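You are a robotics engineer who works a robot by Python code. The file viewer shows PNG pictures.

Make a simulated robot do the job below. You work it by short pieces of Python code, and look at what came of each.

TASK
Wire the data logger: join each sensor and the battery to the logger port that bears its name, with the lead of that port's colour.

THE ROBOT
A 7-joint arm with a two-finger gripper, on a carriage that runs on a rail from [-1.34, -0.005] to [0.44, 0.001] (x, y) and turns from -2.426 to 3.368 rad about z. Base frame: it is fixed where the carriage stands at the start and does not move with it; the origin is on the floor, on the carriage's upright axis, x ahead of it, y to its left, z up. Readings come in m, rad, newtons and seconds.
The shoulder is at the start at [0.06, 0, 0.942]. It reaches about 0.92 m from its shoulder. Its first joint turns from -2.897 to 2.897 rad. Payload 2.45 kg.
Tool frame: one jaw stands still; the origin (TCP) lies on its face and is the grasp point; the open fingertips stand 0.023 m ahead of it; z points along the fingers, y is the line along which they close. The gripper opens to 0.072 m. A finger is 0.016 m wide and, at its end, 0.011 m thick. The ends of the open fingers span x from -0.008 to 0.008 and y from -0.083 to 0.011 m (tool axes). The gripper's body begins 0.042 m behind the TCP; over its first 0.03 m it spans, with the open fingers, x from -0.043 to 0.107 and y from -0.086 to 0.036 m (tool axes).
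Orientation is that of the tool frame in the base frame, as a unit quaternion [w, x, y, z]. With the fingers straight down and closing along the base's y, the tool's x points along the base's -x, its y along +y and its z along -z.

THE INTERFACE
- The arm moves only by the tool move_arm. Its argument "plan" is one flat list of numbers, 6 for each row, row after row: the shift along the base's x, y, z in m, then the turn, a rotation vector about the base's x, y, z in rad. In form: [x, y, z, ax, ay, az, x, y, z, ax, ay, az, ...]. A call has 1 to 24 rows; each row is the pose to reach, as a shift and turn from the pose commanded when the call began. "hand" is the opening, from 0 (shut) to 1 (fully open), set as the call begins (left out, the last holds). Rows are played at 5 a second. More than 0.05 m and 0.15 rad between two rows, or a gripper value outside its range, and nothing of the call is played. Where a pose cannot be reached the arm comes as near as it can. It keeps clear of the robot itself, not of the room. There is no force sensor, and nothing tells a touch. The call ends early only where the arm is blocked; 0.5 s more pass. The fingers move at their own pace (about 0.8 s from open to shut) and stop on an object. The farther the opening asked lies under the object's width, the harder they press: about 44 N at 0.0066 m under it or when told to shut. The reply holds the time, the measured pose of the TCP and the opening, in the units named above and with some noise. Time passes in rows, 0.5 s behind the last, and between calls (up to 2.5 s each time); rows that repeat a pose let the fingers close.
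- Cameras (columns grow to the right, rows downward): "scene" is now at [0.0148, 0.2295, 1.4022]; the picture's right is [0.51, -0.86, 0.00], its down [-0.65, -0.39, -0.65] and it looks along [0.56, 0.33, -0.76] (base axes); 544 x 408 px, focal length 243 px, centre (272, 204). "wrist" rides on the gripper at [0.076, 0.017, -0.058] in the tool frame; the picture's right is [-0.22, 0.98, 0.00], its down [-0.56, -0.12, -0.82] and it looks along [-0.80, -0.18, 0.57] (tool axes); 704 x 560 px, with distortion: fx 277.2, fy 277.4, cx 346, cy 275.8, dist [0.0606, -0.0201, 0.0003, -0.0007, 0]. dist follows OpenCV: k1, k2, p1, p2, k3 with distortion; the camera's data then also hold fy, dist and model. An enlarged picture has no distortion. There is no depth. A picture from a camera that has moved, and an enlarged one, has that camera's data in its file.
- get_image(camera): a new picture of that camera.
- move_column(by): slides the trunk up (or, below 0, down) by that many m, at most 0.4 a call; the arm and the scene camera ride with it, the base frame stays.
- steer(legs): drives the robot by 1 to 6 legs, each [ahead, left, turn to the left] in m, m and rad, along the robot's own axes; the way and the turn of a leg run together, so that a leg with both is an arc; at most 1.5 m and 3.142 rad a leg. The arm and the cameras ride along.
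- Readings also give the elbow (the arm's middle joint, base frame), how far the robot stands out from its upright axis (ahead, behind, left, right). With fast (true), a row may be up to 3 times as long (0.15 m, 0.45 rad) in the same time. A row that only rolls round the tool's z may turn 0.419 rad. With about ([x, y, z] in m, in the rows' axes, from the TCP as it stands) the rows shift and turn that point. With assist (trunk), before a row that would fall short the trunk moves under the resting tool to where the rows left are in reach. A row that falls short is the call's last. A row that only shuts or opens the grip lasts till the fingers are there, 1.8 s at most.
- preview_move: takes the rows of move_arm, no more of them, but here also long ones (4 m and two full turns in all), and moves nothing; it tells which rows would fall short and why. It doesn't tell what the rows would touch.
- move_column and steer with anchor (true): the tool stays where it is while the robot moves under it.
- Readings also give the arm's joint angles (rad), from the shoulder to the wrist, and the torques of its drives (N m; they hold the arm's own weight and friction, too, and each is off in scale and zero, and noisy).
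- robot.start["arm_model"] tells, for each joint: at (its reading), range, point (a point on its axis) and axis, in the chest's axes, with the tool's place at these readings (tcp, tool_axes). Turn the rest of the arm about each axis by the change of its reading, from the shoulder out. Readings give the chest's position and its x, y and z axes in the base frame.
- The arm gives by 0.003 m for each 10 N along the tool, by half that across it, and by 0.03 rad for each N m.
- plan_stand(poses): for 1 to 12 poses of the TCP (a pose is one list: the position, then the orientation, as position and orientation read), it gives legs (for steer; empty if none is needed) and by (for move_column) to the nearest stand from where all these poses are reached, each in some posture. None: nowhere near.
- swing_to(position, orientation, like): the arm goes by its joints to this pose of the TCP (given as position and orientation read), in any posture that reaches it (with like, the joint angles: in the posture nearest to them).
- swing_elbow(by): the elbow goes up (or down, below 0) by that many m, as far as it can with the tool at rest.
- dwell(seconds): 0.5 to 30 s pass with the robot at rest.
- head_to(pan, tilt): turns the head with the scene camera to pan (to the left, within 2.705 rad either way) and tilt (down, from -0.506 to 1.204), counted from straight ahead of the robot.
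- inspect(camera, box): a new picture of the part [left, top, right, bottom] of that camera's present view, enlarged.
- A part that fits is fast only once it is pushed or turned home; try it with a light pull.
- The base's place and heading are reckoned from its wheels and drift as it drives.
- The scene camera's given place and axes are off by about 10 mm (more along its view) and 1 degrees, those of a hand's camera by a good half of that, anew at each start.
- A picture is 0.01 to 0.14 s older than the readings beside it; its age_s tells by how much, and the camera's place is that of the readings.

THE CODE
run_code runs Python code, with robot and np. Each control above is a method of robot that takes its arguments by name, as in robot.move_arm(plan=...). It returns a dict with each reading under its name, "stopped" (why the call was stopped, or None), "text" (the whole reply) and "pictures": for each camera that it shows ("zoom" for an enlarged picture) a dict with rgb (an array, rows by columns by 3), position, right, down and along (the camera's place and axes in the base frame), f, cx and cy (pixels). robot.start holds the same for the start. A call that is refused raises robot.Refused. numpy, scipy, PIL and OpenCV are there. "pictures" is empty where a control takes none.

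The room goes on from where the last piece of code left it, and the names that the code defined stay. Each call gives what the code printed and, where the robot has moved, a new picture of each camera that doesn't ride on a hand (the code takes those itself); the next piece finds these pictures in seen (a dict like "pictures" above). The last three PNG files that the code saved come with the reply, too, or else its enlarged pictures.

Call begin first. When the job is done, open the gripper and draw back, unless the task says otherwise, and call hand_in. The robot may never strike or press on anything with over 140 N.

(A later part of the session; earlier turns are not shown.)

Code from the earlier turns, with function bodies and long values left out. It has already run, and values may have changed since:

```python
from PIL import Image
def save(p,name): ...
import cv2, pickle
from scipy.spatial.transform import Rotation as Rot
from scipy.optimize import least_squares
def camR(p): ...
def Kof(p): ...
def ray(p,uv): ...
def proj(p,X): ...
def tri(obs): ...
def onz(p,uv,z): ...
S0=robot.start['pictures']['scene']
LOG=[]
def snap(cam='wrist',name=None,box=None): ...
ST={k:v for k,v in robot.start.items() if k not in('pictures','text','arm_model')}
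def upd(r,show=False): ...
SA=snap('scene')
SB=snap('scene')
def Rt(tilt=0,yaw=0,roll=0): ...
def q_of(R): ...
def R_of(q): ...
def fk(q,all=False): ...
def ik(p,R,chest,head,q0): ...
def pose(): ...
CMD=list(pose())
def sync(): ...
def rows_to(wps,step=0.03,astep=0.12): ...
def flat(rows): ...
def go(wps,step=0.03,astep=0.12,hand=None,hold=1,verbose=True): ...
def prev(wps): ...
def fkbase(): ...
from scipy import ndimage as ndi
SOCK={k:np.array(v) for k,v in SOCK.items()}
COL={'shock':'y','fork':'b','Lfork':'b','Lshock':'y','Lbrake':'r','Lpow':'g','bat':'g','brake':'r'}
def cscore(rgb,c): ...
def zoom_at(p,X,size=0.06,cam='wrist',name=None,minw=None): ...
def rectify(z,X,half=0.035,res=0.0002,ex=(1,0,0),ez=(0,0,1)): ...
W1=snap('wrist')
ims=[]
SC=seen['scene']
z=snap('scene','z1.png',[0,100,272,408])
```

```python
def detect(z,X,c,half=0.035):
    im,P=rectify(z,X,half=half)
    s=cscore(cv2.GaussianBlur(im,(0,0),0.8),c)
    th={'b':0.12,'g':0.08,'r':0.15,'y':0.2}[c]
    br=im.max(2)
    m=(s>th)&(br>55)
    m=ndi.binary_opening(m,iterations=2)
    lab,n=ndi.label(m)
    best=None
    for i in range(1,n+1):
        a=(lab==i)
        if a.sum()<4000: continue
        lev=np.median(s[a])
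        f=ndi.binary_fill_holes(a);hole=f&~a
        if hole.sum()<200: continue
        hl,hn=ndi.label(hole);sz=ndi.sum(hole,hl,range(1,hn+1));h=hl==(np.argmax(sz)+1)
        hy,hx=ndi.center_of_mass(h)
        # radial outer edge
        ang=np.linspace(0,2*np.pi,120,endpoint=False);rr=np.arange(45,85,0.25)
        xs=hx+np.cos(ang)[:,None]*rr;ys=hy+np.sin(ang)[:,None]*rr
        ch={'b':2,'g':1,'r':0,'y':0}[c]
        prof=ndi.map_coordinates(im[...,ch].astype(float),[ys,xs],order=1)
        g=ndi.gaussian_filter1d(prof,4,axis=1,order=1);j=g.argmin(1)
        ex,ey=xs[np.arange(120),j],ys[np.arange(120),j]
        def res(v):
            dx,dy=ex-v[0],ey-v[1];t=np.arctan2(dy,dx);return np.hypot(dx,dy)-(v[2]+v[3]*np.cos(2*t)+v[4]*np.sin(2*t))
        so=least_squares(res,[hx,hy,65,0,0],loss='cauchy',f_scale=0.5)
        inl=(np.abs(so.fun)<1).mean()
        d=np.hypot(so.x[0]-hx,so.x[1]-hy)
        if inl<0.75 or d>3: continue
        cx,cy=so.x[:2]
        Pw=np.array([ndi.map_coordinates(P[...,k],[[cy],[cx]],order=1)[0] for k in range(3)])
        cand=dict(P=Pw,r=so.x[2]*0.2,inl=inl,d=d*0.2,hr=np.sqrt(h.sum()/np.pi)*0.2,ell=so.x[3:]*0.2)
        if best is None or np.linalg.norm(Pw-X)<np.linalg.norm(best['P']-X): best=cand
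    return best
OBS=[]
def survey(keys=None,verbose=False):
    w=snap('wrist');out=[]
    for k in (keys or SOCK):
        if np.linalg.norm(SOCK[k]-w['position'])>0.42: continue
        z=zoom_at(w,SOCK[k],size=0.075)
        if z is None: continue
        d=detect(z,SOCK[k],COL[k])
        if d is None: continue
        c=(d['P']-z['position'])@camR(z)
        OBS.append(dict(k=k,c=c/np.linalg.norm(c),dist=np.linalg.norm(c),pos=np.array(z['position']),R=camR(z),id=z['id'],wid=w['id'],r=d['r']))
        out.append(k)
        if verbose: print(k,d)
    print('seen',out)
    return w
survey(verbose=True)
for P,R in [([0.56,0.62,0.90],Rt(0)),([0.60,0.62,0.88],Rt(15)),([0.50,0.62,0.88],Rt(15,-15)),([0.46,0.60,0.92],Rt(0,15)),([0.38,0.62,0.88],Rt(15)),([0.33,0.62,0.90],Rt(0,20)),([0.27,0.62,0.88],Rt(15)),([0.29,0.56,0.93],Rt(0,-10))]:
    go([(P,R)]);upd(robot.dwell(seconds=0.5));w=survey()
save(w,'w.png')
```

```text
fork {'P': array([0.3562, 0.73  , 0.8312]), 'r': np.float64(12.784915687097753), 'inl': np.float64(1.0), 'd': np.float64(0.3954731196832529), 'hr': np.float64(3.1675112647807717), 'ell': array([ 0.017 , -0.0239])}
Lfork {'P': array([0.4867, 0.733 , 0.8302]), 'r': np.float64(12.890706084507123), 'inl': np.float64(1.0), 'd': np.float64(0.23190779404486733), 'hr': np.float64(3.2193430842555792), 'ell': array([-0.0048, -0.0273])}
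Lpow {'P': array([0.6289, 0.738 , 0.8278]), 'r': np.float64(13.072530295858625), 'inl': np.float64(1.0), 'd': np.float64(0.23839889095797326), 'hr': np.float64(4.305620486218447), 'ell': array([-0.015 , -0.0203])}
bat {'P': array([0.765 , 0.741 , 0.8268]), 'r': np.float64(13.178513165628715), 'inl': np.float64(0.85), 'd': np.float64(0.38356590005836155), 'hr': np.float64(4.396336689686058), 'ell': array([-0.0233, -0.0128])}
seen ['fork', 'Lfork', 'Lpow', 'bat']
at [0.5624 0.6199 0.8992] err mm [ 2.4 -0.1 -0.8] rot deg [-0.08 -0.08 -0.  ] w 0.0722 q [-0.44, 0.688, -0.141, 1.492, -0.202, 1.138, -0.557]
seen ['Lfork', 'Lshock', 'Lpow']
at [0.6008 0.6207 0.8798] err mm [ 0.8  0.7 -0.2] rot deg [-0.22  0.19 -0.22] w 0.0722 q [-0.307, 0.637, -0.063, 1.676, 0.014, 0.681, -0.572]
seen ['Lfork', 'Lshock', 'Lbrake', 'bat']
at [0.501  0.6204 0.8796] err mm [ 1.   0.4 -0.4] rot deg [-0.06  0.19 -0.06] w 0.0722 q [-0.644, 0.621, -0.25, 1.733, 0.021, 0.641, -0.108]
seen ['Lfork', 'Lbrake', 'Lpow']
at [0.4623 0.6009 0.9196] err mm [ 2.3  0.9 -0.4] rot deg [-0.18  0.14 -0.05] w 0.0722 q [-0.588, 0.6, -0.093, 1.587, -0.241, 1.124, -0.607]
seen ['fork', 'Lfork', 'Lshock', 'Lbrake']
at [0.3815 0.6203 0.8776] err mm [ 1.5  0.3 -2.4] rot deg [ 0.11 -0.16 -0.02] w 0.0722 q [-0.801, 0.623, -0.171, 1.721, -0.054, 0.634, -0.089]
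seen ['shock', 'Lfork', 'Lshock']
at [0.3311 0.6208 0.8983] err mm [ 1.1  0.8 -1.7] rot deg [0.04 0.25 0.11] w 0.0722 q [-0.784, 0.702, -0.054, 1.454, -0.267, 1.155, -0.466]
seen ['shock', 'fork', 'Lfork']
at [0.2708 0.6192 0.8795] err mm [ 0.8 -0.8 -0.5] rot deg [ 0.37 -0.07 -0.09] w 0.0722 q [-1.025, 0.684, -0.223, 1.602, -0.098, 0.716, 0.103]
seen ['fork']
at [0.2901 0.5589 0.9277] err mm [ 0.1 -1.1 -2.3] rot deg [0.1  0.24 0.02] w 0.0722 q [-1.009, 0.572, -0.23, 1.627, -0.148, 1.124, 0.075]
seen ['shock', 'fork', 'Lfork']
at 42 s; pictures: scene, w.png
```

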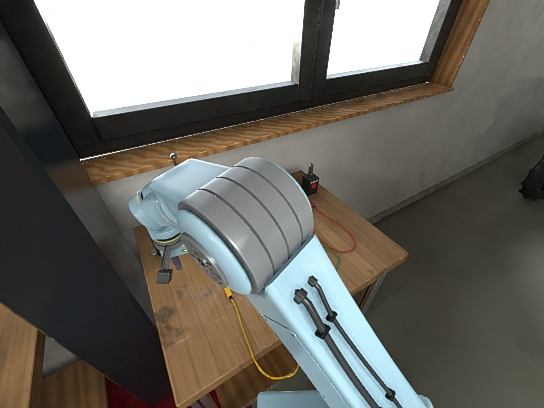

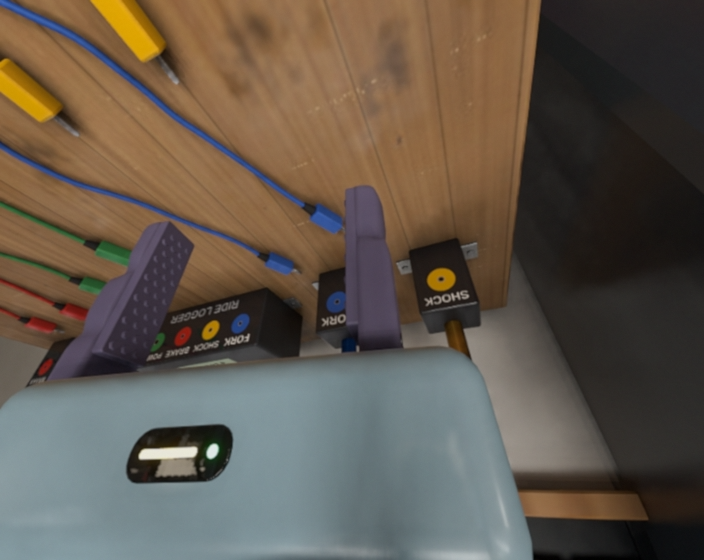

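```python
for P,R in [([0.42,0.55,0.95],Rt(-10,0,10)),([0.66,0.60,0.93],Rt(0,15)),([0.68,0.63,0.88],Rt(15,0)),([0.76,0.63,0.88],Rt(15,0)),([0.80,0.60,0.92],Rt(5,-10)),([0.83,0.64,0.88],Rt(15,0,-10)),([0.75,0.56,0.95],Rt(0,-25)),([0.70,0.60,0.90],Rt(10,10,-15))]:
    go([(P,R)]);upd(robot.dwell(seconds=0.5));w=survey()
save(w,'w.png')
def bundle(obs,verbose=True):
    keys=[k for k in SOCK if any(o['k']==k for o in obs)]
    def res(v):
        dR=Rot.from_rotvec(v[:3]).as_matrix();out=[]
        for o in obs:
            X=v[6+3*keys.index(o['k']):][:3]
            c=(o['R']@dR).T@(X-(o['pos']+o['R']@v[3:6]))
            out+=list(np.cross(c,o['c'])*1e3)
        return np.r_[out,v[:3]*10,v[3:6]*30]
    s=least_squares(res,np.r_[np.zeros(6),np.concatenate([SOCK[k] for k in keys])],loss='soft_l1',f_scale=0.5)
    e=np.linalg.norm(s.fun[:-6].reshape(-1,3),axis=1)
    if verbose:
        print('rot deg',np.degrees(s.x[:3]),'t mm',s.x[3:6]*1e3,'rms',np.sqrt((e**2).mean()))
        cov=np.linalg.inv(s.jac.T@s.jac)*(e**2).mean()/2;sd=np.sqrt(np.diag(cov));print('sd',np.degrees(sd[:3]),sd[3:6]*1e3)
        for i,k in enumerate(keys): print(k,s.x[6+3*i:9+3*i],sd[6+3*i:9+3*i]*1e3,np.round([x for x,o in zip(e,obs) if o['k']==k],2))
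    return s.x[:6],{k:s.x[6+3*i:9+3*i] for i,k in enumerate(keys)}
CAL,S2=bundle(OBS)
```

```text
at [0.4201 0.5508 0.9487] err mm [ 0.1  0.8 -1.3] rot deg [-0.01  0.36  0.15] w 0.0722 q [-0.621, 0.531, -0.11, 1.632, -0.14, 1.386, -0.529]
seen ['shock', 'fork', 'Lfork', 'Lshock', 'Lbrake']
at [0.6608 0.5995 0.9297] err mm [ 0.8 -0.5 -0.3] rot deg [-0.07 -0.09 -0.14] w 0.0722 q [-0.269, 0.667, -0.154, 1.429, -0.236, 1.241, -1.026]
seen ['Lfork', 'Lshock', 'Lbrake', 'bat']
at [0.6808 0.6318 0.8792] err mm [ 0.8  1.8 -0.8] rot deg [ 0.19 -0.08 -0.01] w 0.0722 q [-0.208, 0.714, -0.119, 1.525, 0.08, 0.787, -0.796]
seen ['Lshock', 'Lbrake', 'Lpow', 'bat']
at [0.7609 0.6322 0.878 ] err mm [ 0.9  2.2 -2. ] rot deg [0.11 0.   0.  ] w 0.0722 q [-0.063, 0.792, -0.093, 1.365, 0.044, 0.902, -0.93]
seen ['Lpow', 'brake']
at [0.8022 0.6011 0.918 ] err mm [ 2.2  1.1 -2. ] rot deg [ 0.07  0.27 -0.14] w 0.0722 q [-0.086, 0.805, -0.243, 1.208, -0.11, 1.269, -0.878]
seen ['bat']
at [0.8308 0.6401 0.8773] err mm [ 0.8  0.1 -2.7] rot deg [0.08 0.09 0.09] w 0.0722 q [-0.058, 0.869, -0.183, 1.218, -0.035, 0.88, -0.934]
seen ['bat']
at [0.7512 0.559  0.9473] err mm [ 1.2 -1.  -2.7] rot deg [ 0.22 -0.13 -0.  ] w 0.0722 q [-0.211, 0.661, -0.339, 1.405, -0.138, 1.307, -0.611]
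seen ['Lpow', 'bat']
at [0.7005 0.5994 0.8985] err mm [ 0.5 -0.6 -1.5] rot deg [ 0.21 -0.1  -0.04] w 0.0722 q [-0.325, 0.637, -0.257, 1.637, -0.129, 0.686, -0.789]
seen ['Lfork', 'Lshock', 'Lbrake', 'Lpow', 'bat']
rot deg [-0.4364  0.1432  0.3595] t mm [0.2719 3.0035 1.993 ] rms 0.7173624679708032
code16:18: RuntimeWarning: invalid value encountered in sqrt
  cov=np.linalg.inv(s.jac.T@s.jac)*(e**2).mean()/2;sd=np.sqrt(np.diag(cov));print('sd',np.degrees(sd[:3]),sd[3:6]*1e3)
sd [0.1521 0.113  0.0515] [0.8088 1.1575 0.6385]
shock [0.2608 0.7224 0.8442] [0.8145 1.1086 1.0322] [0.26 0.99 0.15 0.26]
fork [0.3659 0.7222 0.8444] [0.7339 0.7549 0.9419] [0.6  0.61 0.52 0.23 0.17 0.29]
Lfork [0.4899 0.7225 0.8442] [0.7041 0.5616 0.9374] [0.45 0.42 0.84 1.99 0.43 0.91 0.51 0.58 0.08 0.72 0.22]
Lshock [0.5342 0.7221 0.8444] [0.7025 0.6242 0.9592] [0.33 0.94 0.2  0.28 0.51 0.6  0.24 0.3 ]
Lbrake [0.5779 0.7228 0.844 ] [0.7177 0.6793 0.9808] [1.11 1.78 0.31 0.06 0.72 0.43 0.29]
Lpow [0.6218 0.7235 0.8437] [0.6978 0.7643 1.0209] [0.32 0.24 1.38 0.44 1.61 0.89 0.35]
bat [0.7463 0.7237 0.844 ] [0.6847 0.8862 0.9697] [0.07 1.15 1.19 0.48 0.34 0.29 1.03 0.29]
brake [0.8685 0.7541 0.8302] [nan nan nan] [0.]
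at 58 s; pictures: scene, w.png
```

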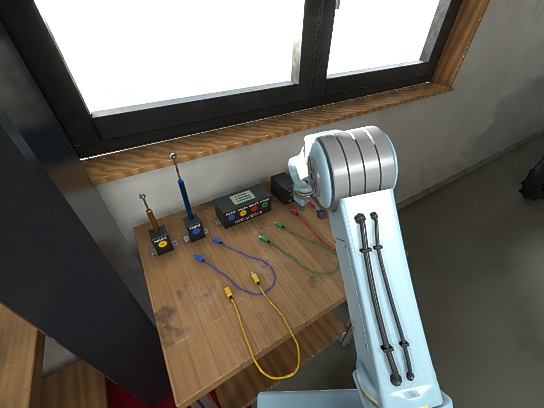

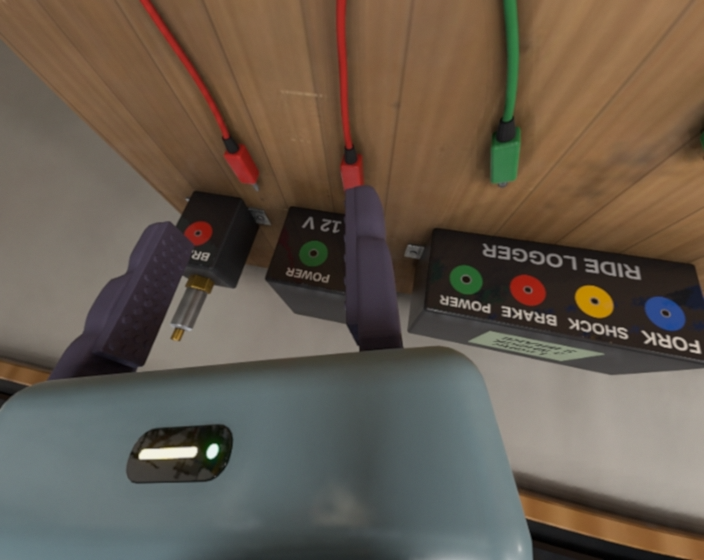

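```python
SOCK.update(S2);SOCK['brake']=np.array([0.85,0.724,0.844])
def cal(p):
    q=dict(p);R=camR(p);q['position']=np.array(p['position'])+R@CAL[3:]
    R2=R@Rot.from_rotvec(CAL[:3]).as_matrix();q['right'],q['down'],q['along']=R2.T
    return q
def add_obs(z,k):
    zc=cal(z);u,v=proj(zc,SOCK[k])[0]
    H,W=z['rgb'].shape[:2]
    if not(abs(u-W/2)<W*0.3 and abs(v-H/2)<H*0.35): return None
    d=detect(zc,SOCK[k],COL[k],half=0.025)
    if d is None: return None
    c=(d['P']-zc['position'])@camR(zc)
    return dict(k=k,c=c/np.linalg.norm(c),dist=np.linalg.norm(c),pos=np.array(z['position']),R=camR(z),id=z['id'],r=d['r'],st=z['state'],P=d['P'])
OBS=[]
for z in LOG[16:]:
    if z['cam']=='wrist' and z['box'] is not None:
        for k in SOCK:
            o=add_obs(z,k)
            if o and not any(x['k']==k and np.allclose(x['pos'],o['pos'],atol=1e-3) for x in OBS): OBS.append(o)
print(len(OBS),np.mean([o['r'] for o in OBS]),np.std([o['r'] for o in OBS]))
CAL,S2=bundle(OBS)
def fkst(st):
    C=np.array(st['chest axes']).T;c=np.array(st['chest position'])
    a,b=fk(np.array(st['joint angles']));return C@a+c,C@b
for nm,f in [('fk',fkst),('tcp',lambda st:(np.array(st['position']),R_of(st['orientation'])))]:
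    ts=[];rs=[]
    for o in OBS:
        P,R=f(o['st']);ts.append(R.T@(o['pos']-P));rs.append(R.T@o['R'])
    t=np.mean(ts,0);Rm=Rot.from_matrix(rs).mean()
    print(nm,t,np.std(ts,0)*1e3,np.degrees((Rot.from_matrix(rs)*Rm.inv()).as_rotvec().std(0)))
    ob=[]
    for o in OBS:
        P,R=f(o['st']);ob.append(dict(o,pos=P+R@t,R=R@Rm.as_matrix()))
    bundle(ob)
print([ (o['st']['chest position']) for o in OBS[::5]])
```

```text
58 12.068858925469957 0.04150505826414855
rot deg [-0.4486  0.1204  0.3647] t mm [0.3896 3.1074 2.1677] rms 0.7374687248770311
sd [0.1472 0.1005 0.0489] [0.8021 1.1306 0.6186]
shock [0.2609 0.7225 0.8443] [0.8137 1.1358 1.0362] [0.23 1.07 0.14 0.31]
fork [0.3659 0.7224 0.8445] [0.7299 0.7629 0.9301] [0.52 0.57 0.58 0.2  0.19 0.33]
Lfork [0.49   0.7227 0.8443] [0.6952 0.5664 0.9179] [0.43 0.43 0.85 1.96 0.35 0.88 0.56 0.57 0.12 0.71 0.26]
Lshock [0.5341 0.7226 0.8444] [0.7019 0.5777 0.9129] [0.4  0.96 0.06 0.56 0.11 0.69 0.32 0.73 0.25 0.21]
Lbrake [0.5779 0.723  0.8441] [0.7098 0.677  0.96  ] [1.11 1.75 0.25 0.07 0.72 0.43 0.31]
Lpow [0.6218 0.7236 0.8438] [0.7008 0.7644 1.0118] [0.32 0.24 1.36 0.47 1.57 0.98 0.35]
bat [0.7464 0.7243 0.8438] [0.6765 0.7692 0.9484] [0.23 1.41 1.25 1.22 0.36 0.39 0.04 1.05 0.31]
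brake [0.8501 0.7233 0.8438] [1.2692 1.3312 1.0699] [0.48 1.01 0.63 0.54]
fk [ 0.0749  0.0155 -0.0584] [0.6376 0.4361 0.6691] [0.0686 0.0781 0.0555]
rot deg [ 0.2418 -0.0874  0.217 ] t mm [ 0.2423  7.5282 -0.4659] rms 0.5761838443684375
sd [0.116  0.0725 0.0402] [0.5514 0.8541 0.4515]
shock [0.2611 0.7217 0.8455] [0.7116 1.1183 0.934 ] [0.55 0.46 0.77 0.77]
fork [0.3665 0.7215 0.8463] [0.5203 0.5127 0.7144] [0.71 0.05 0.73 0.49 0.25 1.22]
Lfork [0.4909 0.7215 0.8465] [0.4978 0.4147 0.6778] [0.75 0.47 0.36 0.13 0.09 0.92 0.41 0.38 1.09 0.48 0.34]
Lshock [0.5349 0.7214 0.8467] [0.5217 0.4212 0.6925] [0.47 0.6  0.11 0.83 0.38 0.54 1.09 0.57 0.36 0.4 ]
Lbrake [0.5789 0.7213 0.8467] [0.5162 0.4653 0.7022] [0.62 0.03 0.2  1.08 0.72 0.32 0.29]
Lpow [0.6226 0.7211 0.8469] [0.5039 0.4902 0.7047] [0.71 0.44 0.15 0.09 0.15 0.21 0.45]
bat [0.7466 0.7211 0.8473] [0.4925 0.5295 0.7029] [0.46 0.9  0.32 1.02 0.18 0.42 0.16 0.49 0.45]
brake [0.8526 0.723  0.8464] [0.9735 1.016  0.7993] [0.22 1.01 0.48 0.3 ]
tcp [ 0.0756  0.0168 -0.0583] [0.817  0.6663 0.8229] [0.0789 0.0615 0.0715]
rot deg [0.3065 0.1488 0.2314] t mm [-1.714   5.7777  0.9833] rms 0.6301189529320839
sd [0.1176 0.0895 0.0408] [0.611  0.9117 0.5369]
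shock [0.2629 0.7201 0.8443] [0.6491 0.9072 0.8805] [0.16 0.23 0.3  0.26]
fork [0.3679 0.7204 0.8443] [0.5524 0.6501 0.7838] [0.1  1.04 0.28 0.34 0.29 0.44]
Lfork [0.4915 0.721  0.8443] [0.5399 0.5471 0.7669] [0.41 0.72 0.68 0.94 1.46 0.53 0.5  0.71 0.5  0.42 0.31]
Lshock [0.5356 0.7209 0.8444] [0.5719 0.5245 0.7626] [0.79 0.61 1.34 0.95 0.44 0.34 0.8  0.24 0.17 0.12]
Lbrake [0.5792 0.7216 0.8442] [0.5458 0.5846 0.7843] [0.49 0.37 1.52 0.7  0.31 0.01 0.14]
Lpow [0.6237 0.7219 0.8442] [0.5464 0.643  0.7816] [0.4  0.95 0.49 0.25 0.26 0.55 0.31]
bat [0.7481 0.7228 0.8438] [0.5467 0.6531 0.8033] [0.81 0.44 0.14 0.26 0.08 0.76 1.21 0.87 0.18]
brake [0.8518 0.7217 0.8448] [1.0948 1.1256 0.9412] [0.93 0.15 0.67 0.72]
[[0.4357, 0.0008, 0.9417], [0.4357, 0.0008, 0.9421], [0.4357, 0.0008, 0.9421], [0.4357, 0.0008, 0.9421], [0.4357, 0.0008, 0.9421], [0.4357, 0.0008, 0.9421], [0.4357, 0.0008, 0.9422], [0.4357, 0.0008, 0.9422], [0.4357, 0.0008, 0.9422], [0.4357, 0.0008, 0.9422], [0.4357, 0.0008, 0.9413], [0.4357, 0.0008, 0.9416]]
at 58 s; pictures: none, as the robot has not moved
```

```python
SOCK.update(S2)
def ortho(p,x0,x1,y0,y1,z,res=0.0005):
    xs=np.arange(x0,x1,res);ys=np.arange(y1,y0,-res)
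    P=np.stack(np.broadcast_arrays(xs[None,:],ys[:,None],z),-1).astype(float)
    c=(P.reshape(-1,3)-p['position'])@camR(p)
    uv=proj(p,P.reshape(-1,3));uv[(c[:,2]<0.01)|(np.hypot(c[:,0],c[:,1])>1.7*c[:,2])]=-10
    uv=uv.reshape(P.shape[0],P.shape[1],2).astype(np.float32)
    return cv2.remap(p['rgb'],uv[...,0],uv[...,1],cv2.INTER_LINEAR)
VW=[]
for P,R in [([0.74,0.60,0.96],Rt(-20,0)),([0.58,0.60,0.96],Rt(-20,0)),([0.42,0.60,0.96],Rt(-20,0)),([0.42,0.48,0.96],Rt(-20,0))]:
    go([(P,R)]);upd(robot.dwell(seconds=0.5));VW.append(survey())
def hp(a):
    g=cv2.cvtColor(a,cv2.COLOR_RGB2GRAY).astype(np.float32);return cv2.GaussianBlur(g,(0,0),1)-cv2.GaussianBlur(g,(0,0),8)
for i,j,bx in [(0,1,(0.62,0.69,0.50,0.60)),(1,2,(0.47,0.53,0.53,0.62)),(1,2,(0.40,0.6,0.53,0.62))]:
    sc=[]
    zs=np.arange(0.78,0.815,0.0005)
    for z in zs:
        a=ortho(cal(VW[i]),*bx,z);b=ortho(cal(VW[j]),*bx,z)
        m=(a[...,0]>a[...,1])&(a[...,1]>a[...,2])&(b[...,0]>b[...,1])&(b[...,1]>b[...,2])&(a[...,1]>0.55*a[...,0])&(b[...,1]>0.55*b[...,0]);m=ndi.binary_erosion(m,iterations=16)
        sc.append(np.corrcoef(hp(a)[m],hp(b)[m])[0,1])
    print(zs[np.nanargmax(sc)],np.nanmax(sc))
Image.fromarray(np.vstack([np.hstack([VW[0]['rgb'],VW[1]['rgb']]),np.hstack([VW[2]['rgb'],VW[3]['rgb']])])).save('m.png')
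```

```text
at [0.7401 0.6006 0.958 ] err mm [ 0.1  0.6 -2. ] rot deg [-0.03  0.17  0.05] w 0.0722 q [-0.223, 0.923, -0.33, 0.883, -0.602, 2.056, -1.236]
seen ['Lbrake', 'Lpow', 'brake']
at [0.5781 0.6008 0.9566] err mm [-1.9  0.8 -3.4] rot deg [-0.2   0.16 -0.03] w 0.0722 q [-0.487, 0.766, -0.291, 1.201, -0.483, 1.866, -0.895]
seen ['Lfork', 'Lshock', 'Lpow', 'bat']
at [0.4192 0.6022 0.9593] err mm [-0.8  2.2 -0.7] rot deg [-0.11  0.23 -0.12] w 0.0722 q [-0.744, 0.742, -0.279, 1.237, -0.407, 1.864, -0.648]
seen ['shock', 'fork', 'Lfork', 'Lshock', 'Lbrake', 'Lpow']
at [0.4207 0.4811 0.9578] err mm [ 0.7  1.1 -2.2] rot deg [ 0.05  0.23 -0.12] w 0.0722 q [-0.824, 0.459, -0.293, 1.77, -0.3, 1.527, -0.494]
seen ['shock']
0.7969999999999982 0.9429022727166386
0.7964999999999982 0.9710348193171622
0.7964999999999982 0.9487055012681086
at 67 s; pictures: scene, m.png
```

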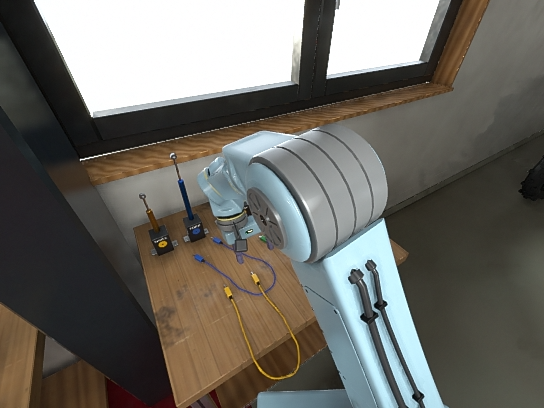

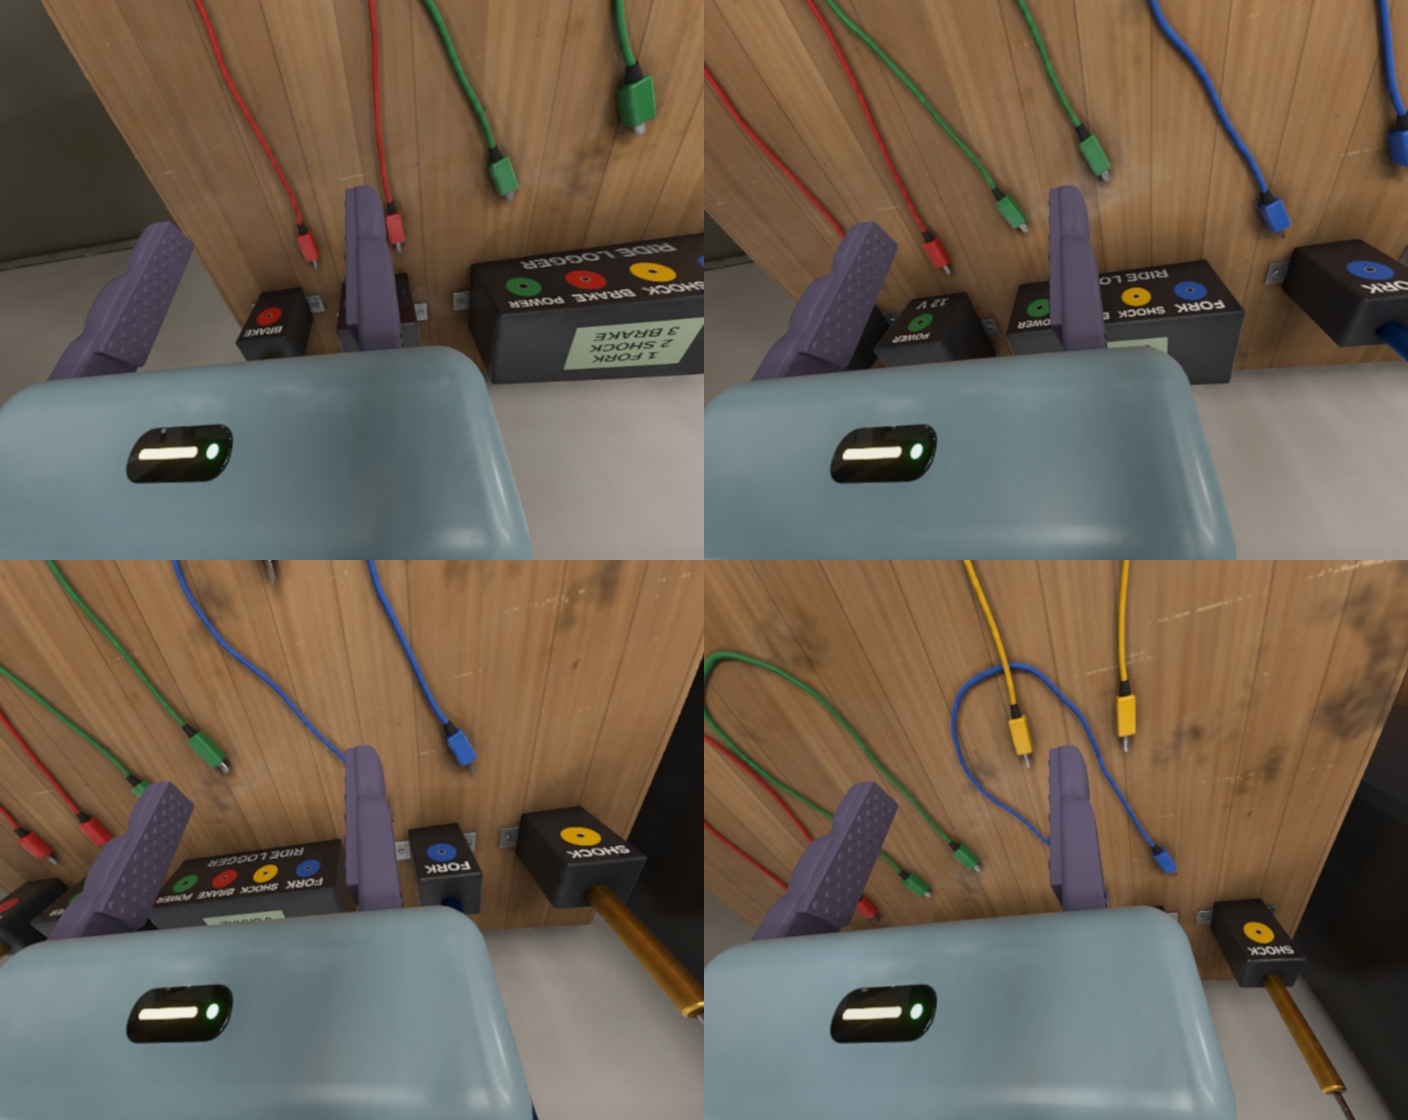

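```python
OBS=[]
for z in LOG[16:]:
    if z['cam']=='wrist' and z['box'] is not None:
        for k in SOCK:
            o=add_obs(z,k)
            if o and not any(x['k']==k and np.allclose(x['pos'],o['pos'],atol=1e-3) for x in OBS): OBS.append(o)
CAL,S2=bundle(OBS);SOCK.update(S2)
def grid(im,x0,y1,res,step=0.05):
    im=im.copy();H,W=im.shape[:2]
    for x in np.arange(np.ceil(x0/step)*step,x0+W*res,step):
        u=int(round((x-x0)/res));cv2.line(im,(u,0),(u,H),(255,255,255),1);cv2.putText(im,'%.2f'%x,(u+2,12),0,0.4,(255,255,255))
    for y in np.arange(np.floor(y1/step)*step,y1-H*res,-step):
        v=int(round((y1-y)/res));cv2.line(im,(0,v),(W,v),(255,255,255),1);cv2.putText(im,'%.2f'%y,(2,v-2),0,0.4,(255,255,255))
    return im
a=np.hstack([ortho(cal(VW[3]),0.25,0.38,0.42,0.75,0.804),ortho(cal(VW[1]),0.38,0.66,0.42,0.75,0.804),ortho(cal(VW[0]),0.66,0.88,0.42,0.75,0.804)])
b=ortho(cal(VW[3]),0.25,0.88,0.35,0.60,0.804)
W_=min(a.shape[1],b.shape[1])
Image.fromarray(np.vstack([grid(a,0.25,0.75,0.0005)[:,:W_],grid(b,0.25,0.60,0.0005)[:,:W_]])).save('m.png')
```

```text
rot deg [-0.3685  0.1109  0.3733] t mm [0.4806 3.6072 1.8726] rms 0.7210269469423328
sd [0.1261 0.0857 0.043 ] [0.7391 0.8201 0.3956]
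shock [0.2606 0.7219 0.845 ] [0.8099 0.9738 0.8123] [0.73 0.65 0.39 0.82 0.31 0.99]
fork [0.3657 0.7222 0.8448] [0.6883 0.6491 0.6834] [0.38 0.73 0.51 0.29 0.18 0.48 0.55]
Lfork [0.4899 0.7227 0.8445] [0.662  0.4594 0.6169] [0.43 0.35 0.77 1.92 0.4  0.99 0.46 0.44 0.17 0.74 0.3  0.35 0.5 ]
Lshock [0.534  0.7226 0.8447] [0.6699 0.4394 0.6218] [0.35 0.93 0.12 0.67 0.08 0.54 0.28 0.74 0.38 0.18 0.28 0.61]
Lbrake [0.5778 0.7229 0.8443] [0.6815 0.5231 0.6348] [1.09 1.68 0.36 0.04 0.65 0.61 0.38 0.7  0.29]
Lpow [0.6219 0.7232 0.8441] [0.6667 0.5725 0.6358] [0.23 0.15 1.5  0.59 1.52 1.09 0.36 0.81 0.53 0.18]
bat [0.7462 0.7238 0.8442] [0.6611 0.6287 0.6411] [0.08 1.28 1.48 1.13 0.43 0.49 0.09 1.15 0.36 0.46]
brake [0.8507 0.7235 0.8437] [1.1404 0.9574 0.8759] [0.51 0.84 0.74 0.68 0.82]
at 67 s; pictures: m.png
```

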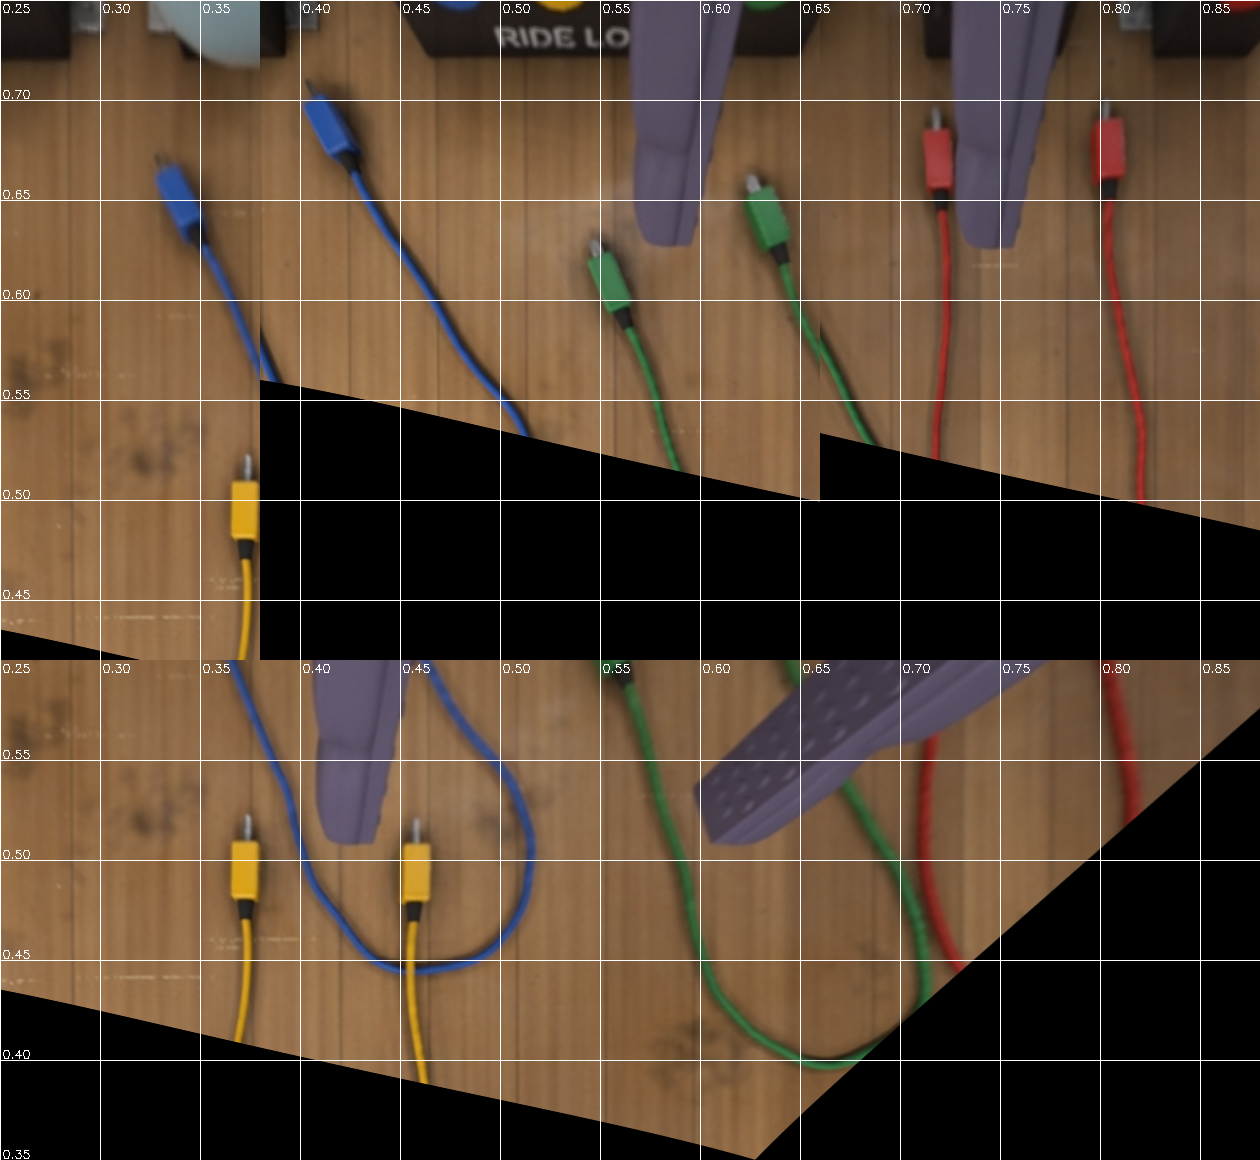

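```python
TC=np.array([0.0756,0.0168,-0.0583])
_rs=[R_of(o['st']['orientation']).T@o['R'] for o in OBS];_ts=[R_of(o['st']['orientation']).T@(o['pos']-np.array(o['st']['position'])) for o in OBS]
RC0=Rot.from_matrix(_rs).mean().as_matrix();TC0=np.mean(_ts,0);print(TC0,RC0)
RC=RC0@Rot.from_rotvec(CAL[:3]).as_matrix();TC=TC0+RC0@CAL[3:];print(TC)
def toolcam(p):
    q=dict(p);q['position']=TC.copy();q['right'],q['down'],q['along']=RC.T;return q
wt=toolcam(VW[0])
for uv in [(400,348),(200,365),(50,380)]: print(uv,onz(wt,uv,-0.042))
for uv in [(346,189),(376,189),(165,222),(194,245)]: print(uv,onz(wt,uv,0.023))
go([([0.52,0.45,1.05],Rt(0)),([0.55,0.35,1.15],Rt(0,35))])
s=snap('scene');z=zoom_at(s,pose()[0]+[0,0,0.08],size=0.38,cam='scene',name='z1.png')
```

```text
[ 0.0756  0.0168 -0.0584] [[-0.2175 -0.5599 -0.7995]
 [ 0.9761 -0.1251 -0.1779]
 [-0.0004 -0.8191  0.5737]]
[ 0.072   0.0165 -0.0603]
(400, 348) [ 0.0209  0.0154 -0.042 ]
(200, 365) [ 0.0214 -0.0257 -0.042 ]
(50, 380) [ 0.0211 -0.0632 -0.042 ]
(346, 189) [0.0082 0.0028 0.023 ]
(376, 189) [0.0057 0.0134 0.023 ]
(165, 222) [ 0.0081 -0.072   0.023 ]
(194, 245) [-0.0066 -0.0701  0.023 ]
at [0.5525 0.3515 1.1493] err mm [ 2.5  1.5 -0.7] rot deg [ 0.    0.26 -0.03] w 0.0722 q [-0.674, -0.147, -0.374, 1.878, -0.559, 1.679, -1.325]
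at 70 s; pictures: scene, z1.png
```

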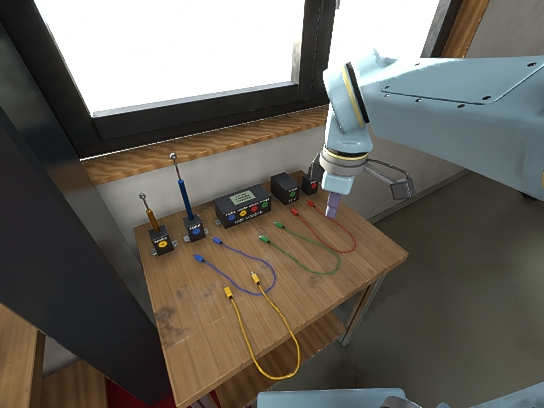

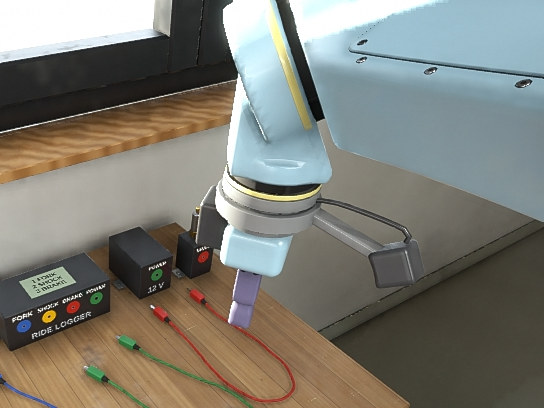

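```python
z=zoom_at(s,pose()[0]+[0,0,0.05],size=0.2,cam='scene',name='z1.png')
go([([0.52,0.38,1.17],Rt(10,80))])
s=snap('scene');z=zoom_at(s,pose()[0]+[0,0,0.06],size=0.3,cam='scene',name='z2.png')
```

```text
at [0.5213 0.3813 1.1686] err mm [ 1.3  1.3 -1.4] rot deg [-0.3  -0.06  0.  ] w 0.0722 q [-0.829, -0.089, -0.518, 1.768, -0.415, 1.761, -2.162]
at 72 s; pictures: scene, z1.png, z2.png
```

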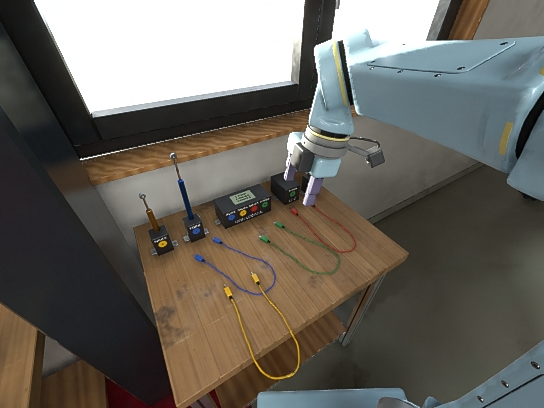

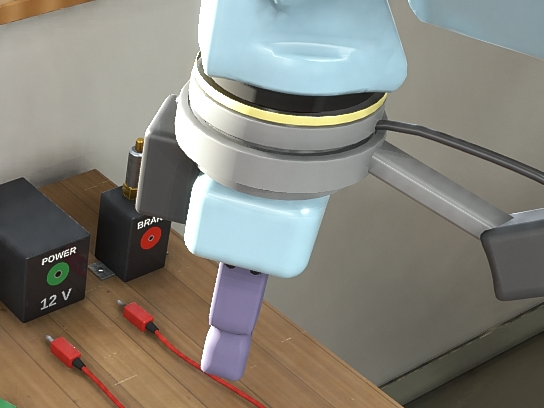

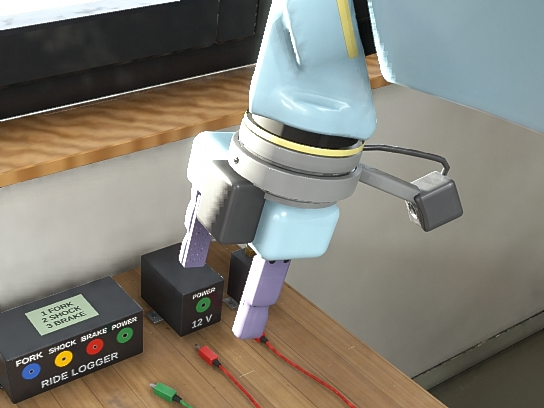

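```python
ZT=0.7965
PL={'b1':(0.338,0.651,25),'b2':(0.414,0.687,28),'g1':(0.554,0.611,22),'g2':(0.634,0.641,20),'r1':(0.718,0.671,2),'r2':(0.804,0.675,2),'y1':(0.372,0.495,-1),'y2':(0.458,0.494,-1)}
def look_pose(X,R,d=0.11,uv=(290,170)):
    o,v=ray(wt,uv);return np.array(X)-R@(o+v*d)
X=np.array([0.554,0.611,ZT+0.0065]);GV=[]
go([([0.55,0.5,1.0],Rt(0,22))])
for R,d in [(Rt(-15,22),0.16),(Rt(0,60),0.17),(Rt(0,-20),0.17),(Rt(15,22),0.16)]:
    P=look_pose(X,R,d,(280,150));print(P)
    go([(P,R)]);upd(robot.dwell(seconds=0.5));w=snap();GV.append(zoom_at(cal(w),X,0.065))
Image.fromarray(np.vstack([np.hstack([g['rgb'][:560] for g in GV[:2]]),np.hstack([g['rgb'][:560] for g in GV[2:]])])).save('m.png')
```

```text
at [0.5501 0.5002 1.0016] err mm [0.1 0.2 1.6] rot deg [-0.06 -0.1  -0.4 ] w 0.0722 q [-0.813, 0.354, -0.62, 1.812, -0.108, 1.236, -1.131]
[0.5162 0.6162 0.8742]
at [0.5149 0.6181 0.8741] err mm [-1.3  1.9 -0.1] rot deg [-0.09  0.09  0.03] w 0.0722 q [-0.764, 0.859, -0.541, 1.361, -0.15, 1.48, -1.108]
[0.5399 0.5774 0.885 ]
at [0.54   0.5772 0.884 ] err mm [ 0.1 -0.2 -1. ] rot deg [-0.02  0.36 -0.13] w 0.0722 q [-0.578, 0.62, -0.293, 1.695, -0.04, 1.005, -1.644]
[0.5184 0.6191 0.885 ]
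at [0.5193 0.6195 0.884 ] err mm [ 0.9  0.4 -1. ] rot deg [ 0.16 -0.03 -0.2 ] w 0.0722 q [-0.841, 0.787, -0.688, 1.536, 0.227, 1.196, -0.49]
[0.5305 0.5809 0.8741]
at [0.5303 0.5801 0.8734] err mm [-0.2 -0.8 -0.7] rot deg [ 0.21  0.12 -0.11] w 0.0722 q [-0.595, 0.578, -0.339, 1.864, 0.445, 0.677, -1.244]
at 84 s; pictures: scene, m.png
```

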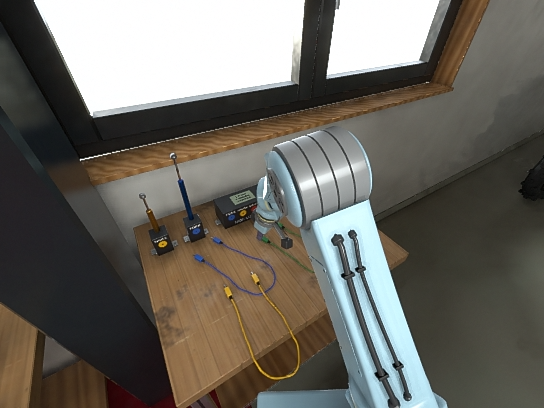

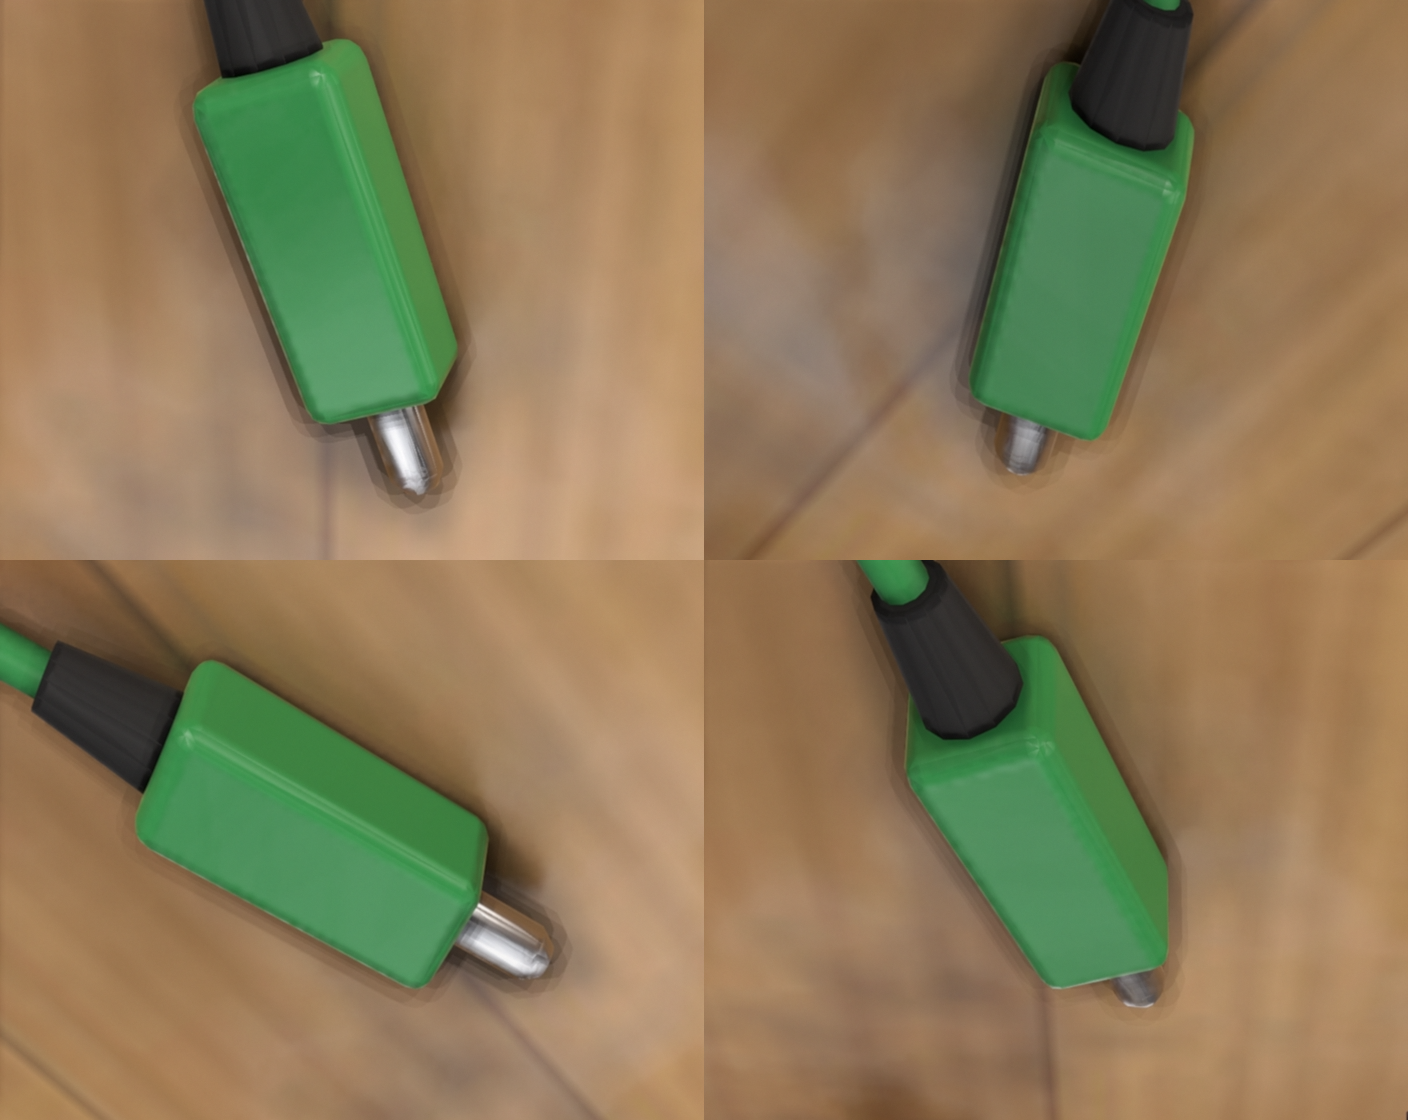

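```python
def pscore(rgb,c):
    r,g,b=[rgb[...,i].astype(float) for i in range(3)];s=r+g+b+20
    if c=='b': return (b-r)/s-0.17
    if c=='g': return (g-np.maximum(r,b))/s-0.045
    if c=='r': return (r-g-np.maximum(0,0.8*(g-b))-np.maximum(0,2*(b-g)))/s-0.19
    if c=='y': return (r+g-2.6*b)/s-0.52
def rays_px(z,uv):
    d=np.c_[(uv[:,0]-z['cx'])/z['f'],(uv[:,1]-z['cy'])/z.get('fy',z['f']),np.ones(len(uv))]
    d/=np.linalg.norm(d,axis=1)[:,None];return d@camR(z).T
def raymin(sdf,o,D,w=0.03):
    t0=-(D@o);a=t0-w;b=t0+w;g=0.6180339887
    for _ in range(26):
        c=b-g*(b-a);d=a+g*(b-a)
        m=sdf(o+D*c[:,None])<sdf(o+D*d[:,None]);b=np.where(m,d,b);a=np.where(m,a,c)
    return sdf(o+D*((a+b)/2)[:,None])
def sdbox(dim):
    h=np.array(dim[:3])/2-dim[3]
    def f(P):
        q=np.abs(P)-h;return np.linalg.norm(np.maximum(q,0),axis=1)+np.minimum(q.max(1),0)-dim[3]
    return f
def contour(z,c,seed):
    im=cv2.GaussianBlur(z['rgb'],(0,0),1.0);s=pscore(im,c);m=(s>0)&(im.max(2)>35)
    m=ndi.binary_opening(m,iterations=3);lab,n=ndi.label(m)
    sz=ndi.sum(m,lab,range(1,n+1));dt=[np.min(np.hypot(*(np.argwhere(lab==i+1)[:,::-1]-seed).T)) if sz[i]>1500 else 1e9 for i in range(n)]
    a=ndi.binary_fill_holes(lab==np.argmin(dt)+1)
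    cs=max(cv2.findContours(a.astype(np.uint8),cv2.RETR_EXTERNAL,cv2.CHAIN_APPROX_NONE)[0],key=len)[:,0].astype(float)
    sm=ndi.gaussian_filter1d(cs,4,axis=0,mode='wrap');t=np.roll(sm,-1,0)-np.roll(sm,1,0);nr=np.c_[t[:,1],-t[:,0]];nr/=np.linalg.norm(nr,axis=1)[:,None]+1e-9
    if ndi.map_coordinates(a.astype(float),(sm+3*nr).T[::-1],order=0).mean()>0.5: nr=-nr
    ts=np.arange(-4,4.01,0.25);pp=sm[:,None]+ts[None,:,None]*nr[:,None]
    prof=np.stack([ndi.map_coordinates(im[...,k].astype(float),[pp[...,1],pp[...,0]],order=1) for k in range(3)],-1)
    gr=np.linalg.norm(np.gradient(ndi.gaussian_filter1d(prof,2,axis=1),axis=1),axis=2);j=gr.argmax(1)
    pts=sm+ts[j][:,None]*nr
    out=np.stack([ndi.map_coordinates(im[...,k].astype(float),(sm+6*nr).T[::-1],order=1) for k in range(3)],-1)
    H,W=a.shape;ok=(pts[:,0]>8)&(pts[:,0]<W-8)&(pts[:,1]>8)&(pts[:,1]<H-8)
    return pts[ok][::3],out[ok][::3],nr[ok][::3]
def plugR(yaw,pitch=0,roll=0): return Rot.from_euler('ZXY',[yaw,pitch,roll],degrees=True).as_matrix()
GC=[]
for g in GV:
    z=cal(g);pts,out,nr=contour(z,'g',proj(z,X)[0]);keep=(out[:,0]-out[:,2])>12
    GC.append((z,rays_px(z,pts[keep]),pts[keep]));print(len(pts),keep.sum())
def res(v):
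    dim=v[:4]*1e-3;R=plugR(*v[7:10]);out=[]
    for i,(z,D,_) in enumerate(GC):
        c=v[4:7]*1e-3+X+v[10+3*i:13+3*i]*1e-3
        out.append(raymin(sdbox(dim),R.T@(z['position']-c),D@R)*1e3/0.1)
    return np.r_[np.concatenate(out),v[10:]/0.7*3]
s_=least_squares(res,np.r_[13,28,13,1.5,0,0,0,22,0,0,np.zeros(12)],loss='cauchy',diff_step=None,x_scale=1)
print(s_.x,np.median(np.abs(s_.fun))*0.1)
```

```text
320 274
325 181
302 257
315 248
[12.899  27.8407 13.0612  2.1871  0.4186 -4.1351  2.6822 22.3104  0.5378 -0.002   0.5082  0.204   0.02   -0.0943 -0.1084 -0.0944 -0.0491  0.8852
  0.3307  0.0408 -0.0991 -0.0509] 0.019583964615331722
at 84 s; pictures: none, as the robot has not moved
```

```python
DIM=np.array([0.013,0.028,0.013,0.0022])
for i,j in [(0,1),(1,2),(0,3),(2,3)]:
    sc=[];zs=np.arange(0.79,0.81,0.0004);bx=(0.50,0.62,0.57,0.66)
    for z in zs:
        a=ortho(cal(LOG[GV[i]['id']-1]),*bx,z);b=ortho(cal(LOG[GV[j]['id']-1]),*bx,z)
        m=(a[...,0]>a[...,1])&(a[...,1]>a[...,2])&(b[...,0]>b[...,1])&(b[...,1]>b[...,2])&(a[...,1]>0.55*a[...,0])&(b[...,1]>0.55*b[...,0]);m=ndi.binary_erosion(m,iterations=18)
        sc.append(np.corrcoef(hp(a)[m],hp(b)[m])[0,1])
    print(zs[np.nanargmax(sc)],np.nanmax(sc))
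go([([0.50,0.55,0.92],Rt(0,10))])
FZ=[]
FZ.append(snap('wrist',None,[110,180,260,300]))
for h in (0.35,0.0):
    go([(CMD[0],CMD[1])],hand=h,hold=4)
    FZ.append(snap('wrist',None,[255,170,405,290]))
FZ.append(snap('wrist',None,[255,255,405,375]))
Image.fromarray(np.vstack([np.hstack([g['rgb'][:560] for g in FZ[:2]]),np.hstack([g['rgb'][:560] for g in FZ[2:]])])).save('m.png')
go([(CMD[0],CMD[1])],hand=0.4,hold=2)
```

```text
0.8003999999999989 0.7888060216491191
0.799599999999999 0.7919141445112534
0.8003999999999989 0.8705554241379673
0.799199999999999 0.888269764734681
at [0.5013 0.5509 0.9218] err mm [1.3 0.9 1.8] rot deg [ 0.09 -0.07 -0.34] w 0.0722 q [-0.86, 0.55, -0.581, 1.784, 0.082, 1.072, -0.857]
at [0.5013 0.5508 0.9219] err mm [1.3 0.8 1.9] rot deg [ 0.09 -0.07 -0.27] w 0.0249 q [-0.86, 0.55, -0.581, 1.784, 0.08, 1.072, -0.857]
at [0.5013 0.5508 0.9219] err mm [1.3 0.8 1.9] rot deg [ 0.09 -0.07 -0.27] w 0.0 q [-0.86, 0.55, -0.581, 1.784, 0.08, 1.072, -0.857]
at [0.5013 0.5508 0.9219] err mm [1.3 0.8 1.9] rot deg [ 0.09 -0.07 -0.27] w 0.0287 q [-0.86, 0.55, -0.581, 1.784, 0.08, 1.072, -0.857]
at 90 s; pictures: scene, m.png
```

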